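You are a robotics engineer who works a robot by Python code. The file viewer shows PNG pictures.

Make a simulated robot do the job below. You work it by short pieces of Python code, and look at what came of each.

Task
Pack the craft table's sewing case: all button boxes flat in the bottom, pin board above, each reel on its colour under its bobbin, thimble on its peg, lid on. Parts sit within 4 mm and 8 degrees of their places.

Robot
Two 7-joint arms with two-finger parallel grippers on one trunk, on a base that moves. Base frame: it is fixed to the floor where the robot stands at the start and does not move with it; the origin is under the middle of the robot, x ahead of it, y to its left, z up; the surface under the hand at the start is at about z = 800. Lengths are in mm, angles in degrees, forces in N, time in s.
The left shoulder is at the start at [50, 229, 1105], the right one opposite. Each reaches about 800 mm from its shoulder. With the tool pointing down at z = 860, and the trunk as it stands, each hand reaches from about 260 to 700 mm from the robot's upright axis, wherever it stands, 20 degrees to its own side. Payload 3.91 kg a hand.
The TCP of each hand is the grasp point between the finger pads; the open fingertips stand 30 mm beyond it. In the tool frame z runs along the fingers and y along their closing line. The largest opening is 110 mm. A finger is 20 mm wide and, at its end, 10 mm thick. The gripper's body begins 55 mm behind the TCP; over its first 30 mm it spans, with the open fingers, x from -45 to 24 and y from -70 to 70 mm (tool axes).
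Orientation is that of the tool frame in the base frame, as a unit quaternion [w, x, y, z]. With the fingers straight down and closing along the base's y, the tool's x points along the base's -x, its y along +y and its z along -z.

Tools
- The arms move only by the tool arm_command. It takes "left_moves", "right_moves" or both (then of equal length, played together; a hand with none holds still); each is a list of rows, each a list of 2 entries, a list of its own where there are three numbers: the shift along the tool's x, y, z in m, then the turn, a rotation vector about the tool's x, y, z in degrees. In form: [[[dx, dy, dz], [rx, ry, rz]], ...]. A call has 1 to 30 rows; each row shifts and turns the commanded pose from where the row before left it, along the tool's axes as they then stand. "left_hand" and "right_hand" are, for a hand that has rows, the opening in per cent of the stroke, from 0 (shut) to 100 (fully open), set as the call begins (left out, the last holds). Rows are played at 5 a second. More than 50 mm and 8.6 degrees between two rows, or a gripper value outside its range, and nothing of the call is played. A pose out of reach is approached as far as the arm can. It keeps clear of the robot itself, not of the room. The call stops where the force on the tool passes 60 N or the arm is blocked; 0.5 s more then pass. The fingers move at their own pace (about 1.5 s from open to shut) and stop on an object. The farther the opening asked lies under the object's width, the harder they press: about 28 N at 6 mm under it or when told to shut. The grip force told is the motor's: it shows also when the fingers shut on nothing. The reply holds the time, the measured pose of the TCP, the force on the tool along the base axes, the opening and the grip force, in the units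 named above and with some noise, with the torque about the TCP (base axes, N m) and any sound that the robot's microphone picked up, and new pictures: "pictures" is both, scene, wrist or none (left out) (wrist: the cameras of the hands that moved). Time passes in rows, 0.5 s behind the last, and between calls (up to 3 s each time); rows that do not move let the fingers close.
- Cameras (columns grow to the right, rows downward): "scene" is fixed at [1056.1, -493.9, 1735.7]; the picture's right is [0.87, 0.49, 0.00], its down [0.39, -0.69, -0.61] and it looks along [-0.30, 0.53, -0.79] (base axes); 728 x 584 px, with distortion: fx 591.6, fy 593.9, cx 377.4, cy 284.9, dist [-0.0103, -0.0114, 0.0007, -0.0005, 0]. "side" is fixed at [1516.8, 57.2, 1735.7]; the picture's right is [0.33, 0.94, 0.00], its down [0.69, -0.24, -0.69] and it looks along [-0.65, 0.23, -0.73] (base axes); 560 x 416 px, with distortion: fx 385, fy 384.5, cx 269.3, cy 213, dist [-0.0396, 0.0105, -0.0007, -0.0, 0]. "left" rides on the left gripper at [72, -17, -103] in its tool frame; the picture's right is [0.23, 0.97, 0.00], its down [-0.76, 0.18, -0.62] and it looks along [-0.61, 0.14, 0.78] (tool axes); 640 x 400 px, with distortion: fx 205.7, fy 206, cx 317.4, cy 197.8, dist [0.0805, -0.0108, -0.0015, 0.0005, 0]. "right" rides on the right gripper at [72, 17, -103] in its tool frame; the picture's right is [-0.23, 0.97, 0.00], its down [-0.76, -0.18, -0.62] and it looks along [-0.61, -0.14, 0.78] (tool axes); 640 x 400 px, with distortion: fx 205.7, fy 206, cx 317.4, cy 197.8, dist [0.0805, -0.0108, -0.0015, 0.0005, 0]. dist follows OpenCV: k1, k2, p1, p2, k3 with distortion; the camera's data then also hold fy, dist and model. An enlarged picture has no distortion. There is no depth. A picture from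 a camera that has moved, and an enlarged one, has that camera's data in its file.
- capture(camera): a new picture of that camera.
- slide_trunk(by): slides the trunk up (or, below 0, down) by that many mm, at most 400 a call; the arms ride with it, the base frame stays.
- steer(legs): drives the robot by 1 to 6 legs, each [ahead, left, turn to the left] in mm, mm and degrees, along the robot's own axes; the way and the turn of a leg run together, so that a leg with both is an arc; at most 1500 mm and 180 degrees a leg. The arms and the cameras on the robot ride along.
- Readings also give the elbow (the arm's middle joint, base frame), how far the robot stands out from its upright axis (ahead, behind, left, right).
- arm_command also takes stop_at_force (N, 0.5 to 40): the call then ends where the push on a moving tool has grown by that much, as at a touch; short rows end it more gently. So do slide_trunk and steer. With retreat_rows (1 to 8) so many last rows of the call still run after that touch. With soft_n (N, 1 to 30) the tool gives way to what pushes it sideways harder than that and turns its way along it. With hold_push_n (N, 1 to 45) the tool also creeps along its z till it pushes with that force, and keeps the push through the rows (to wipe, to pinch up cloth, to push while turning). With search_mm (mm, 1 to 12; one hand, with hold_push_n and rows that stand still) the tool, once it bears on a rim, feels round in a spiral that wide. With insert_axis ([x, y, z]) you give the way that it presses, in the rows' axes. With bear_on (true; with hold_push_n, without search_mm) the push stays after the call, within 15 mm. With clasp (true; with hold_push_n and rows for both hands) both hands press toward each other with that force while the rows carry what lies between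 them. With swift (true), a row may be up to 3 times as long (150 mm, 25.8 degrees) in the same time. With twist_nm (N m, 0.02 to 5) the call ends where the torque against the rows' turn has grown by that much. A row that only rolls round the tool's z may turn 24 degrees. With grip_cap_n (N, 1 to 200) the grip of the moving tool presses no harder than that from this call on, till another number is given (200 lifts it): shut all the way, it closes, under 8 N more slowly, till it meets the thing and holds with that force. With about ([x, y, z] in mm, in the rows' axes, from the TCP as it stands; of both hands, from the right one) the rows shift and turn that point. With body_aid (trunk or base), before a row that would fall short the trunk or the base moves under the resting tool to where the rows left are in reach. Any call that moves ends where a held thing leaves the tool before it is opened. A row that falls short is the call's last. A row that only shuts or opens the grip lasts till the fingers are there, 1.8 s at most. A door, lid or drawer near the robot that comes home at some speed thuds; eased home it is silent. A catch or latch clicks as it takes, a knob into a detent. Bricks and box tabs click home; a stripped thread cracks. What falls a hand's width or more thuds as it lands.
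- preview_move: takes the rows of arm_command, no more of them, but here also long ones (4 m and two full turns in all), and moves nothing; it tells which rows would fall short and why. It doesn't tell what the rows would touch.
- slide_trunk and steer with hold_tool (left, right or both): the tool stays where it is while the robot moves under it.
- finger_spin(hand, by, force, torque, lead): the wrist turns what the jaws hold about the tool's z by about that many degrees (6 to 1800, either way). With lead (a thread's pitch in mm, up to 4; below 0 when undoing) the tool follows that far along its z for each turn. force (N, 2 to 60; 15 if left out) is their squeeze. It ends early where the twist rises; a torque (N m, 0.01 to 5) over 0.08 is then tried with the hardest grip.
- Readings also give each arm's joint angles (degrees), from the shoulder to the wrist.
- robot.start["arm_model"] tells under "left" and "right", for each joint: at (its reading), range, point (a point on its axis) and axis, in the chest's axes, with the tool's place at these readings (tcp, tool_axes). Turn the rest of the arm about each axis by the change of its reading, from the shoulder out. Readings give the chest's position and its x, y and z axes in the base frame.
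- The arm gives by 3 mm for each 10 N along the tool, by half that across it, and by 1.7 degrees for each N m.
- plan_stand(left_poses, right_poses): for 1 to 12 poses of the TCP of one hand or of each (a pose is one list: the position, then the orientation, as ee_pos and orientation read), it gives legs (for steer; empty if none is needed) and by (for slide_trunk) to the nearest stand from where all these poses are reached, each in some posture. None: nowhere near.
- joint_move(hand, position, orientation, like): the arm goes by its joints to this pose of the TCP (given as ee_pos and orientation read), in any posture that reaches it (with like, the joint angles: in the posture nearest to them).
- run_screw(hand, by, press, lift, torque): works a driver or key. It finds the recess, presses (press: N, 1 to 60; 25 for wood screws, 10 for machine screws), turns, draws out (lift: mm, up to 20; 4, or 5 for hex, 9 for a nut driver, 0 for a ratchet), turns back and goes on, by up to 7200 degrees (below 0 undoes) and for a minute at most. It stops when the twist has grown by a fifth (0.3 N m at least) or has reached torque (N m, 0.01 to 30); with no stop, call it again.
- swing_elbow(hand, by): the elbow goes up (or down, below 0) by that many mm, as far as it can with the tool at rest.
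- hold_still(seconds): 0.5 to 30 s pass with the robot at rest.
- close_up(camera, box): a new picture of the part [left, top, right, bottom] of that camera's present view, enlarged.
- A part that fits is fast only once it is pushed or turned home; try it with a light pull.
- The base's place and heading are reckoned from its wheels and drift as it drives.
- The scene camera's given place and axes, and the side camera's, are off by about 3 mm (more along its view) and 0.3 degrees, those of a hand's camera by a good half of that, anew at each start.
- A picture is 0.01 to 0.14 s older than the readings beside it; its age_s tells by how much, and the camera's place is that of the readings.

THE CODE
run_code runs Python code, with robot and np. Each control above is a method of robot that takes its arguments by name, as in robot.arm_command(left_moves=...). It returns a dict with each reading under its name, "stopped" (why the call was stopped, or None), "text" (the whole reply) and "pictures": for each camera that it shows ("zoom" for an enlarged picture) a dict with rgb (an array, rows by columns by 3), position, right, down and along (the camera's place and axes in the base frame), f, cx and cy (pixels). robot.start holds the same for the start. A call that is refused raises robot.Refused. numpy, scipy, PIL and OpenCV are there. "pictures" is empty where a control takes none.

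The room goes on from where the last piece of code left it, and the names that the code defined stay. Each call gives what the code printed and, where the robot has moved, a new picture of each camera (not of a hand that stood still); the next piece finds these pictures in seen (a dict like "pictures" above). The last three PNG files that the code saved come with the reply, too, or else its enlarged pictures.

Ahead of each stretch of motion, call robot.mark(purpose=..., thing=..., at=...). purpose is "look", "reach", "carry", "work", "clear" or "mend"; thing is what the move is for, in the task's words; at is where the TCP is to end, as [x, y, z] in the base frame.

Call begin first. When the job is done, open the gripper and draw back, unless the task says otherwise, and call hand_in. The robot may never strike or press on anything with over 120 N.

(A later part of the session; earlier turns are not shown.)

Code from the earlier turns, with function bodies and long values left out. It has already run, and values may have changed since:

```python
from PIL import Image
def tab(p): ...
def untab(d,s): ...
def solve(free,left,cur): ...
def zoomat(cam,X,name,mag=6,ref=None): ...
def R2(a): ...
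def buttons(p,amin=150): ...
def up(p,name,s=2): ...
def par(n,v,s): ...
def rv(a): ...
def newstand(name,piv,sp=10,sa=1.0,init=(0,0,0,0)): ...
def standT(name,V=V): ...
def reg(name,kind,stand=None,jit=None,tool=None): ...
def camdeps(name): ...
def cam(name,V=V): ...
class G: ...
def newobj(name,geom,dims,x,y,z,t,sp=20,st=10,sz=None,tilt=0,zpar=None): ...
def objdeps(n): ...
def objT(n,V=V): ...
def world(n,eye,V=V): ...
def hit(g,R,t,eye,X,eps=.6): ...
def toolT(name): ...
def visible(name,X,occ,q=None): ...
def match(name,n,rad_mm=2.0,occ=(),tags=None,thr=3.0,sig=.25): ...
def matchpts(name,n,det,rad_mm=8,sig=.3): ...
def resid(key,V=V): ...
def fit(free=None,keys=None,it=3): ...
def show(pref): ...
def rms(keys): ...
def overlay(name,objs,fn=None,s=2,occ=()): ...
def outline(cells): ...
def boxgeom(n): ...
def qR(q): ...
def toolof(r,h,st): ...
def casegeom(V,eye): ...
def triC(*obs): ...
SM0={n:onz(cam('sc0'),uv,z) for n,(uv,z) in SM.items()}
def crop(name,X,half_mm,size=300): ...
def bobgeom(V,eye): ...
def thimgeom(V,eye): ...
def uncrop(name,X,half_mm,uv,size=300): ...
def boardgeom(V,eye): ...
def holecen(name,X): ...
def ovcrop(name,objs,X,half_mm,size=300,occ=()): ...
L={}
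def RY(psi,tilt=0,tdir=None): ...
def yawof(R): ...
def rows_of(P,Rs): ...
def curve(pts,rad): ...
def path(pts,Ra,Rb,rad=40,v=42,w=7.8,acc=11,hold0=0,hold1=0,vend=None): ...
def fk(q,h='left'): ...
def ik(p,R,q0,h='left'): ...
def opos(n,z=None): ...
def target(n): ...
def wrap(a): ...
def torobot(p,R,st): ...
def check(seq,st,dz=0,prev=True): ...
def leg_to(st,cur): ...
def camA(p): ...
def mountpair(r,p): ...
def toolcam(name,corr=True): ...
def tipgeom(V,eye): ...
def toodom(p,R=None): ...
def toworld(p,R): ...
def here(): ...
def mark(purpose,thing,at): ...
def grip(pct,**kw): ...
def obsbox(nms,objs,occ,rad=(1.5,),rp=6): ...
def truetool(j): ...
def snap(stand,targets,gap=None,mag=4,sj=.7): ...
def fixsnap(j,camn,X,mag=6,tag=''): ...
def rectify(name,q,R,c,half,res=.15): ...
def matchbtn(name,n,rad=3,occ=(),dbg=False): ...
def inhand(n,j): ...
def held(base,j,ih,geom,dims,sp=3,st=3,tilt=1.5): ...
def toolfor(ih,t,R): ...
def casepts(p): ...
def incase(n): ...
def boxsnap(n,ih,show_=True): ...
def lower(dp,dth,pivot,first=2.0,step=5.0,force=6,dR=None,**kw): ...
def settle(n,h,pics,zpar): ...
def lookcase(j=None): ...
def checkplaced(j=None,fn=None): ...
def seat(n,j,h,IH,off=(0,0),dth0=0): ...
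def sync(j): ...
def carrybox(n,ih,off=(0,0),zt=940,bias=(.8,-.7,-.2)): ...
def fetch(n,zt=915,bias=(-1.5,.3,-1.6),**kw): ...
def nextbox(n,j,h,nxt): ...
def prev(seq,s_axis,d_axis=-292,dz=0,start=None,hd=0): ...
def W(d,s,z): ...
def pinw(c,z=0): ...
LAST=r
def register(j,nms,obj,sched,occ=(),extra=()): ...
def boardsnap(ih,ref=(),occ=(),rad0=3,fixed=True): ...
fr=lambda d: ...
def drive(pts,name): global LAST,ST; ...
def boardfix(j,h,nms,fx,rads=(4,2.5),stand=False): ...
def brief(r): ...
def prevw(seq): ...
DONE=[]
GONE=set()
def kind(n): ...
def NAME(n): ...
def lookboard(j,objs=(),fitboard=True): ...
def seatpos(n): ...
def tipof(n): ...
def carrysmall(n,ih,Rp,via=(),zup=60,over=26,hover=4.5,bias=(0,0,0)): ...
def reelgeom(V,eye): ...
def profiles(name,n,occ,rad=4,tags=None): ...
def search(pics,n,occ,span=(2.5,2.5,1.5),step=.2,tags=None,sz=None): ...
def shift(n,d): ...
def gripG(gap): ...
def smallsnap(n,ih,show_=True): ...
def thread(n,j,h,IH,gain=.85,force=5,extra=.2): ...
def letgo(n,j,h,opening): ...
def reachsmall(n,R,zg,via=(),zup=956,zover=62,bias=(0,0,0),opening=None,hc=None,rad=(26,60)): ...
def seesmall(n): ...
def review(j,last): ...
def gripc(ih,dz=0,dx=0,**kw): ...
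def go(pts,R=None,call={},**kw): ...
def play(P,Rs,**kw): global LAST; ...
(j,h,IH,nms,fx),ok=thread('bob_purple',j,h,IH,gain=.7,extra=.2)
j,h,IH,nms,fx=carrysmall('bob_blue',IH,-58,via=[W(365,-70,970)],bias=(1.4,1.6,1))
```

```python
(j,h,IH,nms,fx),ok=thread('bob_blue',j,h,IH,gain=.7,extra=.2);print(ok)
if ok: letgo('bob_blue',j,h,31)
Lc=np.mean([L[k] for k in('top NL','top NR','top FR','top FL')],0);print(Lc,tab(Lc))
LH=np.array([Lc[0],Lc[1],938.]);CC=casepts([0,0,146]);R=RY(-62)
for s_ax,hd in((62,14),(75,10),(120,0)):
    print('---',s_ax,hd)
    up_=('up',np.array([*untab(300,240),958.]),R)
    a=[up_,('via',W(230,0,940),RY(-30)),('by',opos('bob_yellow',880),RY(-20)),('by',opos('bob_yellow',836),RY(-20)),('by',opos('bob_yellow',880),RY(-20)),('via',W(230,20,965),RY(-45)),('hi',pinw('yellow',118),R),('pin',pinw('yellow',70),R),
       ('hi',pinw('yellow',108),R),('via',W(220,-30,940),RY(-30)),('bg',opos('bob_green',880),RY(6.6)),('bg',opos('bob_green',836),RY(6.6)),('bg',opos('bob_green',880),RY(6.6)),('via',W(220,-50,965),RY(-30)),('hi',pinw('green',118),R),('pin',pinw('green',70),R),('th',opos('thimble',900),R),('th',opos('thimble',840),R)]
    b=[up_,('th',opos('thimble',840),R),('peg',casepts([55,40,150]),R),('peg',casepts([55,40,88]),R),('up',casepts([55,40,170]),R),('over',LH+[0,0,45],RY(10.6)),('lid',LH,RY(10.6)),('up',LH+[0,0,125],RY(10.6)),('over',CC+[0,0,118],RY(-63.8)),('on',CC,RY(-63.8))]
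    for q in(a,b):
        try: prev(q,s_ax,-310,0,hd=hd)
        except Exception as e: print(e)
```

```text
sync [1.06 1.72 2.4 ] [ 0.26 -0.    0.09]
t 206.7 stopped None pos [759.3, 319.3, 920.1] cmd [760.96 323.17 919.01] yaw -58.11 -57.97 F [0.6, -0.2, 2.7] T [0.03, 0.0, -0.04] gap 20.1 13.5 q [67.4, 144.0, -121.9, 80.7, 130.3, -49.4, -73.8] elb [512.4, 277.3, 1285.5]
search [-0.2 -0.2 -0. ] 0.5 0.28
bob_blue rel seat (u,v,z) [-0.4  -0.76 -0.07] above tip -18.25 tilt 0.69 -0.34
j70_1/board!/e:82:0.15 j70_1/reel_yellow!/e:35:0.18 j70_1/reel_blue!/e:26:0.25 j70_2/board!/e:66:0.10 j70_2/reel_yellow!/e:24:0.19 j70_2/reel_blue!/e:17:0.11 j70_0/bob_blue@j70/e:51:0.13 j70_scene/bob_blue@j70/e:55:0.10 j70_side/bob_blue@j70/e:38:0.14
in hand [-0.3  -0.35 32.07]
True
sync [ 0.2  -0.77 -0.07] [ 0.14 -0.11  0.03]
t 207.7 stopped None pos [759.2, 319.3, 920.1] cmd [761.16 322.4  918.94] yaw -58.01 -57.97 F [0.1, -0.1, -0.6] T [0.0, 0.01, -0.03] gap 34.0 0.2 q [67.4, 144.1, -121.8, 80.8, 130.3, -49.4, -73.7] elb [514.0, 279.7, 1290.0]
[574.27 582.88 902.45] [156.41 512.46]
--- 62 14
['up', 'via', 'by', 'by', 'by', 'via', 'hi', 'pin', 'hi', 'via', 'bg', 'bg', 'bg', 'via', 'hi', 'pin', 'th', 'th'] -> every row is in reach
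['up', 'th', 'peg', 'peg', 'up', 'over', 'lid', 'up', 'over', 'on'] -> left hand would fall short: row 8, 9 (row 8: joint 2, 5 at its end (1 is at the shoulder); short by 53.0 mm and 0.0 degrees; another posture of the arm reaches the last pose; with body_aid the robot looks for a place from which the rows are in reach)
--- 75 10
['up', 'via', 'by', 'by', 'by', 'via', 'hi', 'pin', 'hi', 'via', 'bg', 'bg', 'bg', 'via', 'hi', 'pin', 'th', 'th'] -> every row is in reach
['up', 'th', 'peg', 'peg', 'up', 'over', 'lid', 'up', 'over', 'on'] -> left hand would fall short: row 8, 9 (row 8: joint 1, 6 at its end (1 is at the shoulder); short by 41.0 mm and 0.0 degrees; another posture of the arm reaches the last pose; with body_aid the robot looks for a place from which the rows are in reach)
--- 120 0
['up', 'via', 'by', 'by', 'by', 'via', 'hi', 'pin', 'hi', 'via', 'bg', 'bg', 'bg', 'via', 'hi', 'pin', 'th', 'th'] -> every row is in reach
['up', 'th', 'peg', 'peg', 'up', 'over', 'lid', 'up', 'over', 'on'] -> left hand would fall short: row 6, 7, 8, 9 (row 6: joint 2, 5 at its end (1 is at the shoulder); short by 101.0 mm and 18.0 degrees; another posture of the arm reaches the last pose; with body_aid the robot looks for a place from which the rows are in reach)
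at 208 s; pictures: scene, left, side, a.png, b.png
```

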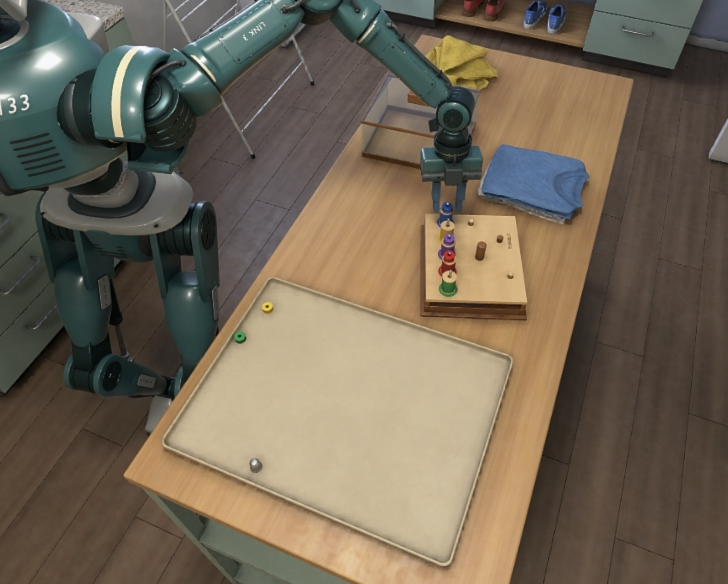

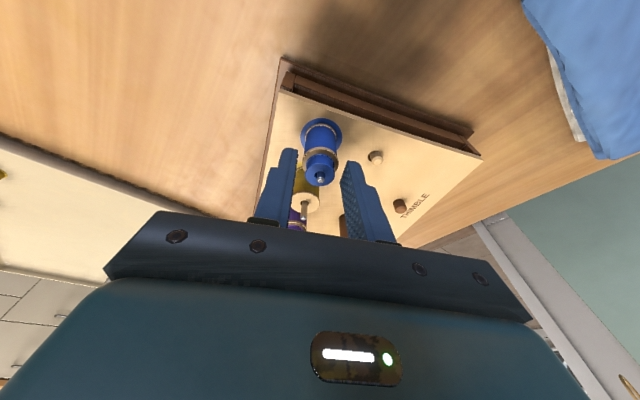

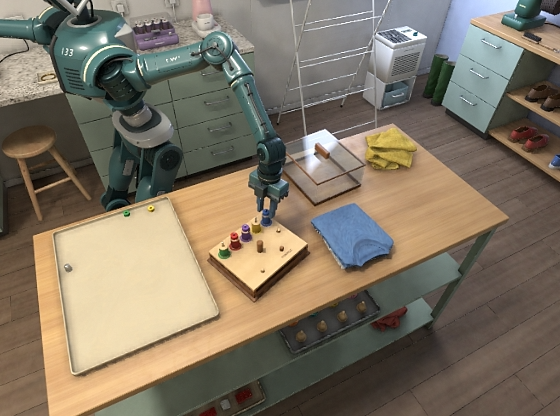

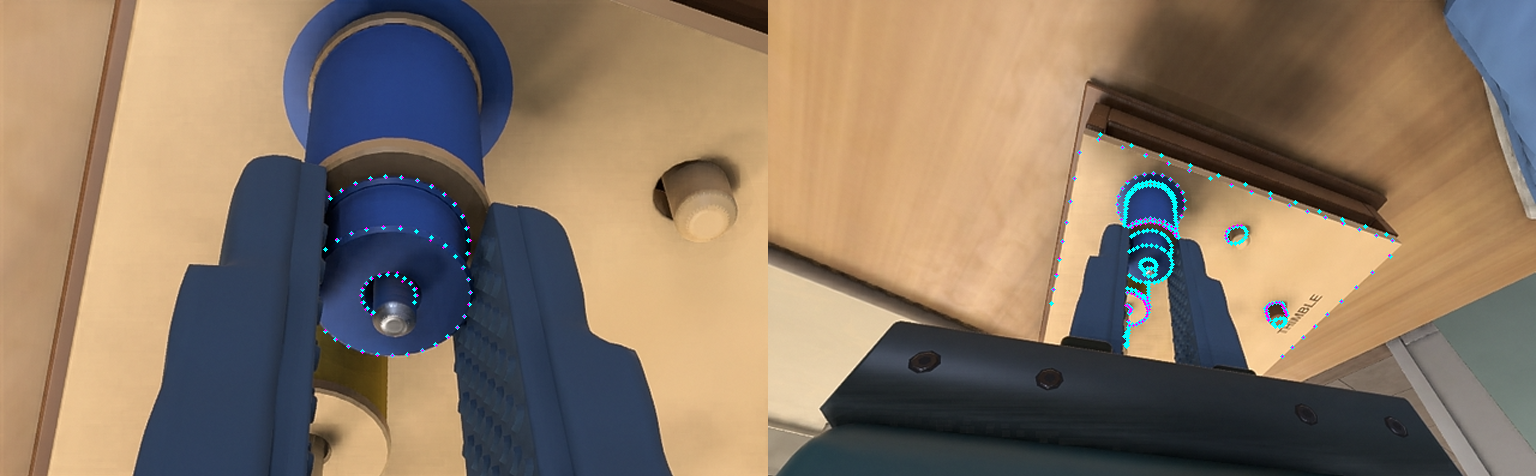

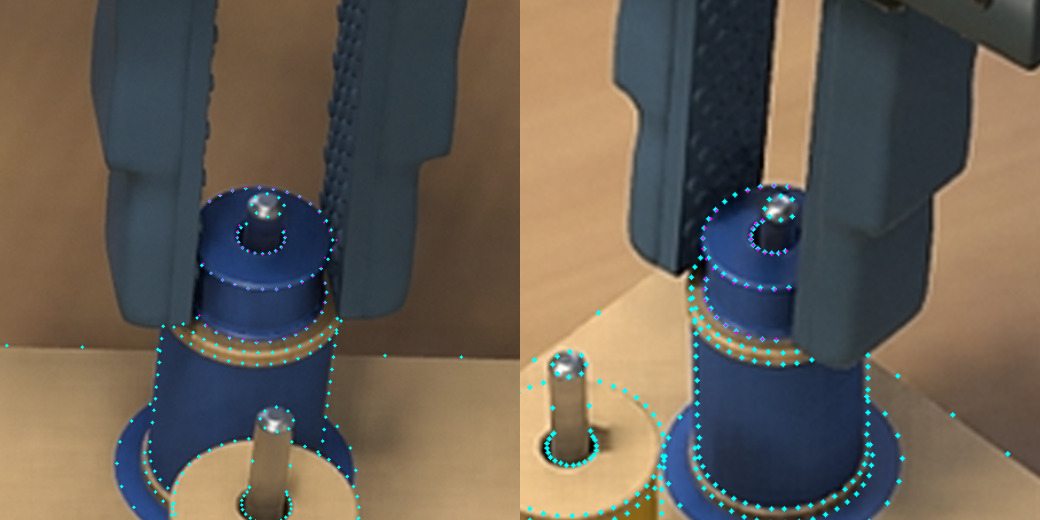

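```python
import inspect, dis
print(LAST['text'])
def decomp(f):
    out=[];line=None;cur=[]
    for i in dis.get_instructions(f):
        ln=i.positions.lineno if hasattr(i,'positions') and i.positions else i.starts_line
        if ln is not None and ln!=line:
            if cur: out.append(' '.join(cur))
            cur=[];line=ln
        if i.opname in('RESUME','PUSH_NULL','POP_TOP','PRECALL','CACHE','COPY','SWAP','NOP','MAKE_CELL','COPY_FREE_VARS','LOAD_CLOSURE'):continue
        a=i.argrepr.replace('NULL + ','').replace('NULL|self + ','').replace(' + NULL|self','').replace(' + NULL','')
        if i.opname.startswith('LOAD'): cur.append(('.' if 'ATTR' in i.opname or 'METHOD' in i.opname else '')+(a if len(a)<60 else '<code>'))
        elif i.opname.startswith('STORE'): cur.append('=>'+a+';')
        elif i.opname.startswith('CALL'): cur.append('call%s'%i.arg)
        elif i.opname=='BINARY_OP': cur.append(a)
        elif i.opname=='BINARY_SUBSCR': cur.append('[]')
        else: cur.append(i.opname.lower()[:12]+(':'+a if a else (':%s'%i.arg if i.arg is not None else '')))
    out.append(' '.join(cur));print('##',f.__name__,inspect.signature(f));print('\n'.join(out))
for k in ['reachsmall','seesmall','carrysmall','smallsnap','thread','letgo','review','snap','fixsnap']:
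    decomp(globals()[k])
```

```text
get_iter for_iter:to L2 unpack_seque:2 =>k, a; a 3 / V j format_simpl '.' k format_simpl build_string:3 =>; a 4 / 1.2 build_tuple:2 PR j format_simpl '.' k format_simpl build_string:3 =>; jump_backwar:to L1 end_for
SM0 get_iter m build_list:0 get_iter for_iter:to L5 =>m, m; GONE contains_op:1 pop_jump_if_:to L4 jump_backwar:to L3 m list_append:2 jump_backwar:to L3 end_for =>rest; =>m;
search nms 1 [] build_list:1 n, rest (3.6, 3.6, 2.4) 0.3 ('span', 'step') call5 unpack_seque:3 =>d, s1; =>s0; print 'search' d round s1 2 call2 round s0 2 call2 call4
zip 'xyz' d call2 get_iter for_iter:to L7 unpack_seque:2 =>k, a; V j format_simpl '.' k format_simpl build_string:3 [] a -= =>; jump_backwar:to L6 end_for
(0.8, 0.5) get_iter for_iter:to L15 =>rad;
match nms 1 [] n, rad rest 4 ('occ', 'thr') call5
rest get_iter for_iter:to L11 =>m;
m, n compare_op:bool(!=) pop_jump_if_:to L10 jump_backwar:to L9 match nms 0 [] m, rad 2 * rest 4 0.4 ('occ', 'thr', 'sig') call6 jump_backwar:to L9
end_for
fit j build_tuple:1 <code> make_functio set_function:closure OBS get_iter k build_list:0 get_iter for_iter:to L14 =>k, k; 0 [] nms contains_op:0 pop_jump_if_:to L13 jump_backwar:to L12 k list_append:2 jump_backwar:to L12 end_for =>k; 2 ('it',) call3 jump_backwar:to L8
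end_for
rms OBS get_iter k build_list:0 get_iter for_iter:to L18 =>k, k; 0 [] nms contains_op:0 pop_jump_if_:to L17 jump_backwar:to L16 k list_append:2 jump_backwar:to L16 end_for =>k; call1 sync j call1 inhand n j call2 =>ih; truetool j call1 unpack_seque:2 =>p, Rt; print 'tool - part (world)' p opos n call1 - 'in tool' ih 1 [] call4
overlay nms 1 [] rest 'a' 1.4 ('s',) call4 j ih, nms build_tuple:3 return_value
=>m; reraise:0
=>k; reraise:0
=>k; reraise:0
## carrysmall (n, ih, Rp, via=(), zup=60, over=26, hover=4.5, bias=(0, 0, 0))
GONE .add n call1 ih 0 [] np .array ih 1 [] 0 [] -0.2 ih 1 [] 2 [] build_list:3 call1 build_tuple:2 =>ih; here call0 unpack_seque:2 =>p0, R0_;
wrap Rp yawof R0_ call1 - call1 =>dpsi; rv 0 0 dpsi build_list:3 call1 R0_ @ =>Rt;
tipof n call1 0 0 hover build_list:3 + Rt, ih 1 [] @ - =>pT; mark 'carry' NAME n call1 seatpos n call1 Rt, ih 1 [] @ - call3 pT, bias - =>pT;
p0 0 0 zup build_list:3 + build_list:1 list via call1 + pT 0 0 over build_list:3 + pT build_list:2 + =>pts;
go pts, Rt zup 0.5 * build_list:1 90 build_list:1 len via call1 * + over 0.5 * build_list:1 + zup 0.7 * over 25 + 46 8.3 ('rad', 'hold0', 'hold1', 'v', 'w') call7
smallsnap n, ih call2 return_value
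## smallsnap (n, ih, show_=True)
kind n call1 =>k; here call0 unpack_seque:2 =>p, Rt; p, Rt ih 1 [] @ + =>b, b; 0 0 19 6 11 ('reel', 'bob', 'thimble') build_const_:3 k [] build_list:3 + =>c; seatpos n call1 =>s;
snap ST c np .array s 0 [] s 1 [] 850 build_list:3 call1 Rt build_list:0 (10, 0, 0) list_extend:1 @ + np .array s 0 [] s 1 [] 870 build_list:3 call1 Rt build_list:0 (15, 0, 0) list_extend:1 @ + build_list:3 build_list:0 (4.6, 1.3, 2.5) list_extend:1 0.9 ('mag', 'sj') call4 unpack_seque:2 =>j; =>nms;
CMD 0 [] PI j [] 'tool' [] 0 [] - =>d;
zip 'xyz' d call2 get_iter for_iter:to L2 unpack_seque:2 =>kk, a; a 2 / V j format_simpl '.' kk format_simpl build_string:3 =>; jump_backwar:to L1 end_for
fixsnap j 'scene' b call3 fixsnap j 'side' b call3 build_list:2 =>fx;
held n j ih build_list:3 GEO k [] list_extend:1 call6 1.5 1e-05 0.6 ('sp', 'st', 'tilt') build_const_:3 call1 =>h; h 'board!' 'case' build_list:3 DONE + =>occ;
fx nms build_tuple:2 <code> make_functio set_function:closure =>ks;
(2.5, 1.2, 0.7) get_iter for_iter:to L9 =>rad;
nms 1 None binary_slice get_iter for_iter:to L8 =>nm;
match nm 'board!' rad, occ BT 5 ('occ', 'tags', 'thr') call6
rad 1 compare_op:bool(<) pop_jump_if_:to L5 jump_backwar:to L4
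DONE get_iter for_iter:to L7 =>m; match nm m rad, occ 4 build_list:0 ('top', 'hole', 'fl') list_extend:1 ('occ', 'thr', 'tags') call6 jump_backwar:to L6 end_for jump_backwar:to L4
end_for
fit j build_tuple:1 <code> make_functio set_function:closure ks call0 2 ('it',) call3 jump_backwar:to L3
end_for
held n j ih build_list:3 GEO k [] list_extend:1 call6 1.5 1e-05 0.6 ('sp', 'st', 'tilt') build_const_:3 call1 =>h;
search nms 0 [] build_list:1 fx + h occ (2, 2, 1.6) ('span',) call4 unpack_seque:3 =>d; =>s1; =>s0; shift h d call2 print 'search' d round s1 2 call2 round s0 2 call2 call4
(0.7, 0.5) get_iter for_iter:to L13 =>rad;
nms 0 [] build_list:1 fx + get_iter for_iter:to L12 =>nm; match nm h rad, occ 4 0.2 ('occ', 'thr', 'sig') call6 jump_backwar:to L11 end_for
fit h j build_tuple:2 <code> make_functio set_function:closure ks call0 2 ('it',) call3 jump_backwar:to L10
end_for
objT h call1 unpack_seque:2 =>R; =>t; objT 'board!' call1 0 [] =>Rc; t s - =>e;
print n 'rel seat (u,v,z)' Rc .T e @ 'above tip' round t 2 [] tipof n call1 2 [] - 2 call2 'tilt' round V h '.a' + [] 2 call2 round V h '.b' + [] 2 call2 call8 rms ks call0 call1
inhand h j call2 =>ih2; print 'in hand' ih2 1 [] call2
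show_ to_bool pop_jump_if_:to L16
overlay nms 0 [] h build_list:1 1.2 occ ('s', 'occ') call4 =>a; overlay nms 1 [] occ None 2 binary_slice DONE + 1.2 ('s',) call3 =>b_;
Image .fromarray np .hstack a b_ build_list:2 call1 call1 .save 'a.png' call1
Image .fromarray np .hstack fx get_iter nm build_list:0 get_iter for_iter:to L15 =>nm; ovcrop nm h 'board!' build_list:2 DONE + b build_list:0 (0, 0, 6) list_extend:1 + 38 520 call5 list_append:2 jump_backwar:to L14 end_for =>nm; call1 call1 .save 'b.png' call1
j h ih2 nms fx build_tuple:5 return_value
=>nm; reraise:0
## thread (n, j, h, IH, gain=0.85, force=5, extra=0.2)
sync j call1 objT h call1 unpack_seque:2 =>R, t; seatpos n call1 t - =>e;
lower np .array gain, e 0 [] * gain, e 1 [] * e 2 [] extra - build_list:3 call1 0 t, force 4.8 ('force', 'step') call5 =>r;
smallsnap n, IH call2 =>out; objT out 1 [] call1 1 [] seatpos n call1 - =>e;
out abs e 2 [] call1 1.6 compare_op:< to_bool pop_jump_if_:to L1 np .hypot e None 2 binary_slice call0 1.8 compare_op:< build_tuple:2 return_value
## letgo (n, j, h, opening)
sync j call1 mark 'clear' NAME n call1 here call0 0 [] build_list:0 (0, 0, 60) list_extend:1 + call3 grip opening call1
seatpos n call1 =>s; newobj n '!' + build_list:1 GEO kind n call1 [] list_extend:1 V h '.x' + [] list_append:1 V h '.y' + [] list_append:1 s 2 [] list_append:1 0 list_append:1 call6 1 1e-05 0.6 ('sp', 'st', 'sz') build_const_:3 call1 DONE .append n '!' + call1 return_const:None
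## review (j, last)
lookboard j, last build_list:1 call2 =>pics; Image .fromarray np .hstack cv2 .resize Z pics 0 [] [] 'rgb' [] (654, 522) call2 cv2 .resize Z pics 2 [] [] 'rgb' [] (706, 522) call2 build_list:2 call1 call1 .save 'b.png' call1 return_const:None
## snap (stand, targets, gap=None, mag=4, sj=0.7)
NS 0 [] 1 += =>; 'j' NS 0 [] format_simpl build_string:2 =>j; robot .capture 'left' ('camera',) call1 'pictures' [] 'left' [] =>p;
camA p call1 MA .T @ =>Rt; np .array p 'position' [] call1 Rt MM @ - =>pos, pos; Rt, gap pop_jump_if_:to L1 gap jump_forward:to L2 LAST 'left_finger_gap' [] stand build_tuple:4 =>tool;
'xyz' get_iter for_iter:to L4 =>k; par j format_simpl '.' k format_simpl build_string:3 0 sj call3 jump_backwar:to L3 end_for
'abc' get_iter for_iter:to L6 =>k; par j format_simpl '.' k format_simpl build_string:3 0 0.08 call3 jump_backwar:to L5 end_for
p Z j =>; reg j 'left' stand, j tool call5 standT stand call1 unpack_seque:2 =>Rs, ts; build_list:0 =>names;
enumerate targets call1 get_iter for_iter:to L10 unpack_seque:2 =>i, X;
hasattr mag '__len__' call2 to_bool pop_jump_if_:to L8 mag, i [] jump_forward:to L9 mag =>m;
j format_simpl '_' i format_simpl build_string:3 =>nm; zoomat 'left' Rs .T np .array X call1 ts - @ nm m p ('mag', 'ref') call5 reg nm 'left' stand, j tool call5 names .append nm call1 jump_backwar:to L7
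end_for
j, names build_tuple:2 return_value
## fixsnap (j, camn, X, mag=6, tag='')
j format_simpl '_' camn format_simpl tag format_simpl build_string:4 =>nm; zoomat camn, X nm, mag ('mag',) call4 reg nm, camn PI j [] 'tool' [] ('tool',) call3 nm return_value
at 208 s; pictures: none, as the robot has not moved
```

```python
print(LAST['text'])
for k in ['reachsmall','lookboard']:
    decomp(globals()[k])
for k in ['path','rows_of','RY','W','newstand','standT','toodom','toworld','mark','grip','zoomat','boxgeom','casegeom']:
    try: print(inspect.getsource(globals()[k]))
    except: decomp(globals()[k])
```

```text
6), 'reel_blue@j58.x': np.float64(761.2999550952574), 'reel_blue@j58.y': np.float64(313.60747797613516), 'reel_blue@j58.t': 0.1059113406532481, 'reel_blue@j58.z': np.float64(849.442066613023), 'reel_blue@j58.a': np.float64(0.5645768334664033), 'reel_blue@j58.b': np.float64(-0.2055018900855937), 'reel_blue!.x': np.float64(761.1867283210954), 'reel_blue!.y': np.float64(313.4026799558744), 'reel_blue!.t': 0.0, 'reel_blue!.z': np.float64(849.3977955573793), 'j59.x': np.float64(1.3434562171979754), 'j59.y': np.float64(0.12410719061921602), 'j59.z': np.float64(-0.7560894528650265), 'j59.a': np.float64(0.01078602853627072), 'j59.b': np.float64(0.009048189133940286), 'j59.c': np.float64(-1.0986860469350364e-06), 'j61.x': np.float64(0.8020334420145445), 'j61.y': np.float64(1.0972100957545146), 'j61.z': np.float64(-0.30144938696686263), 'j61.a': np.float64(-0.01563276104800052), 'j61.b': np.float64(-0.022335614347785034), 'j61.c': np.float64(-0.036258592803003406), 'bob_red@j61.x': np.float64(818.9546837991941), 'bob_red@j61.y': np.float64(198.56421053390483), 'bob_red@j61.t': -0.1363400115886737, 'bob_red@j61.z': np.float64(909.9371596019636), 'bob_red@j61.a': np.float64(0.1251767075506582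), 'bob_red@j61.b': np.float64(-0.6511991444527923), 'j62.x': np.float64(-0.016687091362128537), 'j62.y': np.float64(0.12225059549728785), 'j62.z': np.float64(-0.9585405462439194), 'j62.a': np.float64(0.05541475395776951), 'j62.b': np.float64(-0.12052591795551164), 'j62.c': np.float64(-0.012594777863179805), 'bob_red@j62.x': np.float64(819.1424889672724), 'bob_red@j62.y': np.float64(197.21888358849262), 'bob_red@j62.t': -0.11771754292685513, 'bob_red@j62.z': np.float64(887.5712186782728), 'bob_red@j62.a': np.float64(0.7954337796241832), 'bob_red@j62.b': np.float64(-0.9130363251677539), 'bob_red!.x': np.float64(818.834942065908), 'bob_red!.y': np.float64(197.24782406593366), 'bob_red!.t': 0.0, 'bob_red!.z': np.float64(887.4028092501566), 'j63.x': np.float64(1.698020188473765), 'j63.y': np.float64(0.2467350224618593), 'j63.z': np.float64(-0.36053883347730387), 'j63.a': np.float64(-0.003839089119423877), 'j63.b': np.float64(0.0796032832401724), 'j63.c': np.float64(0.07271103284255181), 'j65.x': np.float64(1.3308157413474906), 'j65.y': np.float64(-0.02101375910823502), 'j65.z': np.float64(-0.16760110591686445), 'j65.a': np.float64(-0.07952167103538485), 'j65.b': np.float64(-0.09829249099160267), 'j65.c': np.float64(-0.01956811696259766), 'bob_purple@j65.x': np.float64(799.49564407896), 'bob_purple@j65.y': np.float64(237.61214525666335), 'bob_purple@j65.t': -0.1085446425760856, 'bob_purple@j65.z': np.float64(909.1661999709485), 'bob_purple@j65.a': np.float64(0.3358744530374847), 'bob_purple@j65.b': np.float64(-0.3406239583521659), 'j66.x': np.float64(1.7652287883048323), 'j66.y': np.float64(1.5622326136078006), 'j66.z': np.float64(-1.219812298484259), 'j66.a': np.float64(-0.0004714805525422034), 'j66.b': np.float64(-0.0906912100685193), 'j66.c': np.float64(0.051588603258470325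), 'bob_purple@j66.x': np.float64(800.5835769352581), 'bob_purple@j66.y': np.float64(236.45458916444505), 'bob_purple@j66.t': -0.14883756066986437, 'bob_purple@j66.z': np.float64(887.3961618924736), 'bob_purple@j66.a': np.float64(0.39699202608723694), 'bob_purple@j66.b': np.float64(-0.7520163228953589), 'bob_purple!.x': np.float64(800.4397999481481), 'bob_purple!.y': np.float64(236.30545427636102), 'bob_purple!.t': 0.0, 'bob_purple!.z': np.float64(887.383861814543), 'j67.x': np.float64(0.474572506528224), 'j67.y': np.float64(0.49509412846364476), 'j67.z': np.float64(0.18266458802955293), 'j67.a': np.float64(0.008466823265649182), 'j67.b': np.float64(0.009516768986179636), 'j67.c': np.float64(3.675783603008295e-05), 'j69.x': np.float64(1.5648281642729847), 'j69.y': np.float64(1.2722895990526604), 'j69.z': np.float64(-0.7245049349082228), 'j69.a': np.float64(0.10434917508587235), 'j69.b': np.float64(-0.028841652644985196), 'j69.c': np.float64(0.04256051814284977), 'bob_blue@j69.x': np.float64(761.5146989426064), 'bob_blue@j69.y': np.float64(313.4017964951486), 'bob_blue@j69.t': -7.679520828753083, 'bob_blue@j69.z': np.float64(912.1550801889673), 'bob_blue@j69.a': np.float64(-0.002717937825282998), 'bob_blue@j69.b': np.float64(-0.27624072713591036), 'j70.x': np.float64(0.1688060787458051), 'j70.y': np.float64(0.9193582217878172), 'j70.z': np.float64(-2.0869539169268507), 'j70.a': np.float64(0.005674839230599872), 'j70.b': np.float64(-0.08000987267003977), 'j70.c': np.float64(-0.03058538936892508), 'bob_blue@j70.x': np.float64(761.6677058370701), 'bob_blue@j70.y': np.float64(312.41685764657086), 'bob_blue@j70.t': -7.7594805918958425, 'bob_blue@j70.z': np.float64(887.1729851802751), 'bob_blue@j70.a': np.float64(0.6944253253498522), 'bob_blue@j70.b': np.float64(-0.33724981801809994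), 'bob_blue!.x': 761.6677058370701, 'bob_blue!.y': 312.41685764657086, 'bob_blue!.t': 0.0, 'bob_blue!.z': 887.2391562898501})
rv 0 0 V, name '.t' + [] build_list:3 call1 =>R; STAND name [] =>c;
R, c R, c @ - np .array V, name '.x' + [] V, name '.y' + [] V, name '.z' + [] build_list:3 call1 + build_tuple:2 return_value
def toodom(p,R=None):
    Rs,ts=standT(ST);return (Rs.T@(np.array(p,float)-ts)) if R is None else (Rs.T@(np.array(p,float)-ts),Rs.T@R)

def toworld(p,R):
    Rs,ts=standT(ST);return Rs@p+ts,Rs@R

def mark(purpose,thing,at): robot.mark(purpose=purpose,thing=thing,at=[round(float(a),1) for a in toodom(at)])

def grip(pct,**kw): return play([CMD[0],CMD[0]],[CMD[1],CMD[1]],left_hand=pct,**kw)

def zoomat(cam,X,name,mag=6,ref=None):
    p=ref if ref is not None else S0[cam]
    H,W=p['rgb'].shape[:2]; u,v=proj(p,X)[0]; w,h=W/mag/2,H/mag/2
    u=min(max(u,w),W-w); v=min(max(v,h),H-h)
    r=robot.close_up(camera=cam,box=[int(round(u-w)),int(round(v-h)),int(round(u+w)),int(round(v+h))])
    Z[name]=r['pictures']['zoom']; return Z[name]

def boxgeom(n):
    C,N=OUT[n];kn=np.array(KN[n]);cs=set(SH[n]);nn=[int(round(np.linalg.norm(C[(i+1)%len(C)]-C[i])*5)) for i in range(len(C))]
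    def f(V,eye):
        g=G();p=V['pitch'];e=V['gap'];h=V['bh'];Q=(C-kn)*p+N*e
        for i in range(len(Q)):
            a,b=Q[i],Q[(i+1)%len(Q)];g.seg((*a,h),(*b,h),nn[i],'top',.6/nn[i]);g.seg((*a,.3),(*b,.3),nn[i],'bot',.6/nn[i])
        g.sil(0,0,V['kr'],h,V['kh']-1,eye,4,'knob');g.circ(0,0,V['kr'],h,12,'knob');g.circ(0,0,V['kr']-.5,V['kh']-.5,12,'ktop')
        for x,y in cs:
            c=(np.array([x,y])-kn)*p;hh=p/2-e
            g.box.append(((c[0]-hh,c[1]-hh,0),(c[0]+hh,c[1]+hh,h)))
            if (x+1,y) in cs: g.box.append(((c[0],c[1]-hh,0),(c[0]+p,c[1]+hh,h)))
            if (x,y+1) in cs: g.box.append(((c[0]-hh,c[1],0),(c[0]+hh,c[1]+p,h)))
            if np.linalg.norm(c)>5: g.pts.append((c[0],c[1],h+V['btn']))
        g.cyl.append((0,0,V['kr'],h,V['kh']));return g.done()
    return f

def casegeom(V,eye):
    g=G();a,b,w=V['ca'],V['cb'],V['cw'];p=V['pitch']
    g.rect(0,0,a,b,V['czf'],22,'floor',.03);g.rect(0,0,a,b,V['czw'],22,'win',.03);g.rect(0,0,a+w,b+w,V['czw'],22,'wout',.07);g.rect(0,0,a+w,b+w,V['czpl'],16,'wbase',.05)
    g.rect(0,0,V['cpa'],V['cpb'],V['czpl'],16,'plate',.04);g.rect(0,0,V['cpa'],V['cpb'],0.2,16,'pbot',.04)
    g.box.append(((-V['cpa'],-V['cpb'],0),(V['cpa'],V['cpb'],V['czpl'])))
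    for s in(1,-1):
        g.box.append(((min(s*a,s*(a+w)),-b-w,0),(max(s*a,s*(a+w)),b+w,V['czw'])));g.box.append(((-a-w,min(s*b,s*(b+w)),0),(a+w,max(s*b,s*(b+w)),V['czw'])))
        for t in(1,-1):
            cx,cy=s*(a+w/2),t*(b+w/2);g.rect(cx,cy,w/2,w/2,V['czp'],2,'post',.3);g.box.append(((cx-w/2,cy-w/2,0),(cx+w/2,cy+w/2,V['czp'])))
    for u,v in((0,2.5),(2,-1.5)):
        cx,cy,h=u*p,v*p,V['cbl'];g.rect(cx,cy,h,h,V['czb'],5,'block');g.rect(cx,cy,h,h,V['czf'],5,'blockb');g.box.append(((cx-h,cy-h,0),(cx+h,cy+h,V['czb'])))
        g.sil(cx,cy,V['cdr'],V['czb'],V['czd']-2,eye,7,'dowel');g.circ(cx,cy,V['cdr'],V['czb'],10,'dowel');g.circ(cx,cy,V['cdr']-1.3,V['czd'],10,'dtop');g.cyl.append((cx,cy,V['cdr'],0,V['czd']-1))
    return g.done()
at 208 s; pictures: none, as the robot has not moved
```

```python
print(LAST['text'])
for k in ['reachsmall','lookboard']:
    decomp(globals()[k])
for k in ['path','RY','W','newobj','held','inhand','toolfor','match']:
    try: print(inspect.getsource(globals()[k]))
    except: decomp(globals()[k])
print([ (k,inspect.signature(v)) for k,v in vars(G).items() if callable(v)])
```

```text
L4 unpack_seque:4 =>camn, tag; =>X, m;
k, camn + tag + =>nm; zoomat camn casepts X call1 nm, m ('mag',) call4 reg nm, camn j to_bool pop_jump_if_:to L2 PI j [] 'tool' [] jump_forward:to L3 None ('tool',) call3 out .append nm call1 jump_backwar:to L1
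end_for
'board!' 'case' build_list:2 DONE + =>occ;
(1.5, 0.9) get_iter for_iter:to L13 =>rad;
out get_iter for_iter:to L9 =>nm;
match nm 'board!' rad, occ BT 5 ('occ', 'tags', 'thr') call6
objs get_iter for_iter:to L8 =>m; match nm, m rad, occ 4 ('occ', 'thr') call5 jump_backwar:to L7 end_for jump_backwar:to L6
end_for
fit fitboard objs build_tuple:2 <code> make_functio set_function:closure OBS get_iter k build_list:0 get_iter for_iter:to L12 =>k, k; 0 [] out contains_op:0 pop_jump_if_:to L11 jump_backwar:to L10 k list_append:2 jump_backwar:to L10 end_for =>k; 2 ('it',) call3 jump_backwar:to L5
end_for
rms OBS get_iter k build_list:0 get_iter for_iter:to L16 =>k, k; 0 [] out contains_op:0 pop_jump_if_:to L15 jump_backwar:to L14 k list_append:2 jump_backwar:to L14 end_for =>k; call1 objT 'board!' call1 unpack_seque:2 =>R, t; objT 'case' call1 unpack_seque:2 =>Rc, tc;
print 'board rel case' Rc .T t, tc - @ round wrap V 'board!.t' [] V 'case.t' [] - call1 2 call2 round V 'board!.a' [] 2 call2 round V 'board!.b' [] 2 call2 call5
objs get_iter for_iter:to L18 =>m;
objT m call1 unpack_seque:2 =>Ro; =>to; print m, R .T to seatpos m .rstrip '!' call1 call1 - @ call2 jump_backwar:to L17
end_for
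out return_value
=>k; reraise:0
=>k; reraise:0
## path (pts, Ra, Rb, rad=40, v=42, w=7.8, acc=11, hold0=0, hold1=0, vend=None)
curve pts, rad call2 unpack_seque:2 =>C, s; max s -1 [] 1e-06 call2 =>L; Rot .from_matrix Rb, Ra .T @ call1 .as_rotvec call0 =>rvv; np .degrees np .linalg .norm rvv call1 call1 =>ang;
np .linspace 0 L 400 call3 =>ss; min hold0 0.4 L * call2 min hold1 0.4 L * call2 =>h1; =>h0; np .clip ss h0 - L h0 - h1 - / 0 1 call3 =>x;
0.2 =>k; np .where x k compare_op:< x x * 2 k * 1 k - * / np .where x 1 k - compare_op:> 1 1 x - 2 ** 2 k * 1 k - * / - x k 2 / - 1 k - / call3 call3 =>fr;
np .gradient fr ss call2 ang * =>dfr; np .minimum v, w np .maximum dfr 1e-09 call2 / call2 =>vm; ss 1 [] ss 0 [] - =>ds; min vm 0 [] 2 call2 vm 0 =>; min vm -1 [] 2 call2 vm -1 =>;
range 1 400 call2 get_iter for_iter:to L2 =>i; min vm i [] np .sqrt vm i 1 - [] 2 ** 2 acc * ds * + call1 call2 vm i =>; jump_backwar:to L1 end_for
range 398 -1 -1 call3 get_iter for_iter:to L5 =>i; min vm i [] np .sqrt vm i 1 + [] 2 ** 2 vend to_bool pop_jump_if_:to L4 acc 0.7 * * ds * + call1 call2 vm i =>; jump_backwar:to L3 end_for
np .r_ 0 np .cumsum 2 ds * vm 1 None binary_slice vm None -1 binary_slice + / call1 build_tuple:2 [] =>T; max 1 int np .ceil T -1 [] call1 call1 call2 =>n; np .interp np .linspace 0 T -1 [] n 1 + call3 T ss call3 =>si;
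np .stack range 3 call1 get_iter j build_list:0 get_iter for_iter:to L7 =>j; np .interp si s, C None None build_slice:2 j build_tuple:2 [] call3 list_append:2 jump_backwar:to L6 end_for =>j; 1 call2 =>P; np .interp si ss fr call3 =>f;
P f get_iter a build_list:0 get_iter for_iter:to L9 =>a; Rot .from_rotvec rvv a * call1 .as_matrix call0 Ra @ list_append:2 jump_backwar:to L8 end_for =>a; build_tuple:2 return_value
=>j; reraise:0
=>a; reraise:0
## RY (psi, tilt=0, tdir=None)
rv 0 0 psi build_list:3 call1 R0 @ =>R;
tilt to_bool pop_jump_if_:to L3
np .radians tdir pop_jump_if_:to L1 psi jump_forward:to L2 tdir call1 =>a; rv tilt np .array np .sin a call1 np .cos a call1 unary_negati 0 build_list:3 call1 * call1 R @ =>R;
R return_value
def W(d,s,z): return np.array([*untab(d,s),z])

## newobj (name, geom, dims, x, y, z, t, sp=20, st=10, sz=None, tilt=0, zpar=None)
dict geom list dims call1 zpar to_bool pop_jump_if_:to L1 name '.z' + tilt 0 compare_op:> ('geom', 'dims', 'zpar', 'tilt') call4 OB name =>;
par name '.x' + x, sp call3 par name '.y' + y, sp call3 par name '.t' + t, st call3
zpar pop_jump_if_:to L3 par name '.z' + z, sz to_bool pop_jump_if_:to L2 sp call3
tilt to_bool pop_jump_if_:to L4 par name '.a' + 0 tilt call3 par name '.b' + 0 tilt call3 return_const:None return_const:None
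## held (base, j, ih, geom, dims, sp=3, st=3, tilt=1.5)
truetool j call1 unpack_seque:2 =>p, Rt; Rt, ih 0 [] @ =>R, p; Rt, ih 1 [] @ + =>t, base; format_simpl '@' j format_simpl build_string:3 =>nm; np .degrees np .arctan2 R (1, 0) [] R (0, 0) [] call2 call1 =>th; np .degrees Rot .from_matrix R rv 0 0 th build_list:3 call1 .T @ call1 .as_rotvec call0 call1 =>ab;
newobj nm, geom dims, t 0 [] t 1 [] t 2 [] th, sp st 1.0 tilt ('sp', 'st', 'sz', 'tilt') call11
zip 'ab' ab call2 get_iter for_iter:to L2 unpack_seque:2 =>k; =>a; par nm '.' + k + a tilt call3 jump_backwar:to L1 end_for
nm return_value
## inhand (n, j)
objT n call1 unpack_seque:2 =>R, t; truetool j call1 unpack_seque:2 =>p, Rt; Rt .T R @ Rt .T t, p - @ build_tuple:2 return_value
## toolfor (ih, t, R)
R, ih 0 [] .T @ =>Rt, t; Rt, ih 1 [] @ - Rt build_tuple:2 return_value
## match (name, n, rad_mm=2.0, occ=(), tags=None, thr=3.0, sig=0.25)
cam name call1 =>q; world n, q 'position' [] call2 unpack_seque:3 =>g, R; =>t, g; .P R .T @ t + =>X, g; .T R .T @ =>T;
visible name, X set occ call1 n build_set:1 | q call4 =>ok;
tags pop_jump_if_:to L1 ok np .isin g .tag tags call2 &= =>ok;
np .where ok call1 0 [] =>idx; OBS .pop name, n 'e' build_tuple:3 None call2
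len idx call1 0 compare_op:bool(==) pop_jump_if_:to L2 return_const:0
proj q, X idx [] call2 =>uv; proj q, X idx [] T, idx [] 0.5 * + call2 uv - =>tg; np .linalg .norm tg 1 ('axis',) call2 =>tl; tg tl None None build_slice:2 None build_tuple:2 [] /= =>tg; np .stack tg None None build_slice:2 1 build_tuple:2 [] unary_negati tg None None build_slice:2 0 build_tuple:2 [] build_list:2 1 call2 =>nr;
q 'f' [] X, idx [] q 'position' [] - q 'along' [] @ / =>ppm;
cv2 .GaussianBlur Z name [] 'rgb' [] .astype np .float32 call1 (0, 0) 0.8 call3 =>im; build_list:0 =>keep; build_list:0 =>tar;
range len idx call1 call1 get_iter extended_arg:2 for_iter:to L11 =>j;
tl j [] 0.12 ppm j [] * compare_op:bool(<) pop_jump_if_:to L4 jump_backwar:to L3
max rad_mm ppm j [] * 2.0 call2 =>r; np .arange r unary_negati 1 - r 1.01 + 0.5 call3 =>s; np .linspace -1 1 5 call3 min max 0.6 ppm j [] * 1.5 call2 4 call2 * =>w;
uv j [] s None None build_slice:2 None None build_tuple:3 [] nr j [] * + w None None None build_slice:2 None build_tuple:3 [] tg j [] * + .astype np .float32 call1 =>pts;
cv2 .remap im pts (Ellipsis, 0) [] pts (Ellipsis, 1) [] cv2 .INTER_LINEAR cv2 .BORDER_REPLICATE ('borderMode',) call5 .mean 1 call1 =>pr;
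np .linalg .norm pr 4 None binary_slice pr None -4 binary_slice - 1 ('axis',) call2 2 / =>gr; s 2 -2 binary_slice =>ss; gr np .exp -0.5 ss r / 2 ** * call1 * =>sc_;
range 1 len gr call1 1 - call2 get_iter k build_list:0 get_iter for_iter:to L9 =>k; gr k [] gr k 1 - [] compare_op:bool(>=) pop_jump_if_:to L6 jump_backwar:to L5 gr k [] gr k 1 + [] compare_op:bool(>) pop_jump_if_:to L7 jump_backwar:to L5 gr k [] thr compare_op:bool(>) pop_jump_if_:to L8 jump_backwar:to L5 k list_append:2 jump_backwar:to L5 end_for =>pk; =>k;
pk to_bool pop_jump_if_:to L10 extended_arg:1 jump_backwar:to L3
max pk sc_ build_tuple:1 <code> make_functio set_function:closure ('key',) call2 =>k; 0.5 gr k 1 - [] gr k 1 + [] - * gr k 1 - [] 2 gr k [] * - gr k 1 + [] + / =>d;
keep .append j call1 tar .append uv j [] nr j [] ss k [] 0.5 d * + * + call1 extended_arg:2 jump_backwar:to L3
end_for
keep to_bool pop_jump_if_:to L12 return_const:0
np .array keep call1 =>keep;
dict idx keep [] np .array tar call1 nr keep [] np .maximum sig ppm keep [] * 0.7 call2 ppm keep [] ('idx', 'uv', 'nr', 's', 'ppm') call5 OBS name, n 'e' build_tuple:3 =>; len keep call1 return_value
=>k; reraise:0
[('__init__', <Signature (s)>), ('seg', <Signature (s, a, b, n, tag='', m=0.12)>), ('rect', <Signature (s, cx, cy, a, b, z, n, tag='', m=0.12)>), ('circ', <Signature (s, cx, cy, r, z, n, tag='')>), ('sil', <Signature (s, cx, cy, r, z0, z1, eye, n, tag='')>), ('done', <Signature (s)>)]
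at 208 s; pictures: none, as the robot has not moved
```

```python
print(LAST['text'])
decomp(reachsmall)
```

```text
t: 207.7
left_ee_pos: [759.2, 319.3, 920.1]
left_orientation: [0.052, 0.484, 0.873, -0.028]
left_wrist_force: [0.1, -0.1, -0.6]
left_mean force: [0.45, 0.25, 0.17]
left_wrist_torque: [0.0, 0.01, -0.03]
left_finger_gap: 34.0
left_finger_force: 0.2
left_joint angles: [67.4, 144.1, -121.8, 80.8, 130.3, -49.4, -73.7]
left_elbow: [514.0, 279.7, 1290.0]
right_ee_pos: [220.0, -513.8, 1181.8]
right_orientation: [0.0, 0.57, 0.821, -0.001]
right_wrist_force: [-0.1, 0.4, 0.9]
right_mean force: [0.05, -0.14, -0.05]
right_wrist_torque: [0.01, 0.0, -0.01]
right_finger_gap: 109.9
right_finger_force: 0.0
right_joint angles: [100.0, 29.7, -72.9, 90.3, -80.5, 111.8, -116.2]
right_elbow: [-55.6, -464.4, 1255.0]
left joints allow a turn about the tool's z of: [100.0, -260.0]
trunk travel left (down, up): [-424.0, 79.0]
robot x, y, heading: [176.2, -34.2, -69.6]
stands out: [509.0, 295.0, 729.0, 435.0]
chest position: [176.0, -34.3, 1202.7]
chest axes: [[0.3472, -0.9378, 0.0], [0.9378, 0.3472, 0.0], [0.0, 0.0, 1.0]]
stops so far: 1
## reachsmall (n, R, zg, via=(), zup=956, zover=62, bias=(0, 0, 0), opening=None, hc=None, rad=(26, 60))
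hc pop_jump_if_:to L1 28 7 12 ('reel', 'bob', 'thimble') build_const_:3 kind n call1 [] jump_forward:to L2 hc =>hc;
opos n call1 0 0 hc build_list:3 + R None None build_slice:2 2 build_tuple:2 [] zg, hc - * - =>g; here call0 0 [] =>p0; mark 'reach' NAME n call1 g call3 g, bias - =>g;
max zup, p0 2 [] 25 + call2 =>zup, p0; 0 [] p0 1 [] zup build_list:3 build_list:1 list via call1 + g 0 0 zover build_list:3 + g build_list:2 + =>pts;
min rad 0 [] zup, p0 2 [] - 0.4 * call2 build_list:1 90 build_list:1 len via call1 * + min rad 1 [] zover 0.55 * call2 build_list:1 + =>rr;
go pts, R rr, zup p0 2 [] - 8 - 40 46 8.3 opening pop_jump_if_:to L3 build_map:0 jump_forward:to L4 dict opening ('left_hand',) call1 ('rad', 'hold0', 'hold1', 'v', 'w', 'call') call8
seesmall n call1 return_value
at 208 s; pictures: none, as the robot has not moved
```

```python
review(j,'bob_blue!')
S=robot.capture(camera='scene')['pictures']['scene'];Image.fromarray(S['rgb']).resize((1092,876)).save('a.png')
S=robot.capture(camera='side')['pictures']['side'];Image.fromarray(S['rgb']).resize((1120,832)).save('c.png')
print(here(),DONE,GONE,SM0)
```

```text
k71sceneA/board!/e:159:0.06 k71sceneA/bob_blue!/e:55:0.09 k71sceneB/board!/e:157:0.06 k71side/board!/e:215:0.06 k71side/bob_blue!/e:41:0.08
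board rel case [-0.09 -0.93 43.7 ] 0.4 -0.01 -0.01
bob_blue! [-0.31 -0.65  0.19]
(array([759.67, 316.09, 918.97]), array([[-0.53,  0.85,  0.06],
       [ 0.84,  0.53, -0.1 ],
       [-0.12,  0.  , -0.99]])) ['reel_green!', 'reel_red!', 'reel_purple!', 'reel_yellow!', 'reel_blue!', 'bob_red!', 'bob_purple!', 'bob_blue!'] {'reel_yellow', 'bob_red', 'bob_purple', 'bob_blue', 'reel_purple', 'reel_red', 'reel_green', 'reel_blue'} {'reel_yellow': array([ 580.33, -293.13,  843.  ]), 'reel_blue': array([ 571.37, -206.88,  843.  ]), 'reel_green': array([ 909.86, -196.7 ,  843.  ]), 'reel_purple': array([ 970.05, -193.58,  843.  ]), 'reel_red': array([1005.64, -128.05,  843.  ]), 'bob_yellow': array([543.86, -19.69, 817.  ]), 'bob_green': array([538.25, -97.84, 817.  ]), 'bob_red': array([792.38,  28.61, 817.  ]), 'bob_purple': array([ 803.67, -264.01,  817.  ]), 'bob_blue': array([ 928.01, -243.03,  817.  ]), 'thimble': array([ 710.27, -284.39,  826.  ])}
at 208 s; pictures: b.png, a.png, c.png
```

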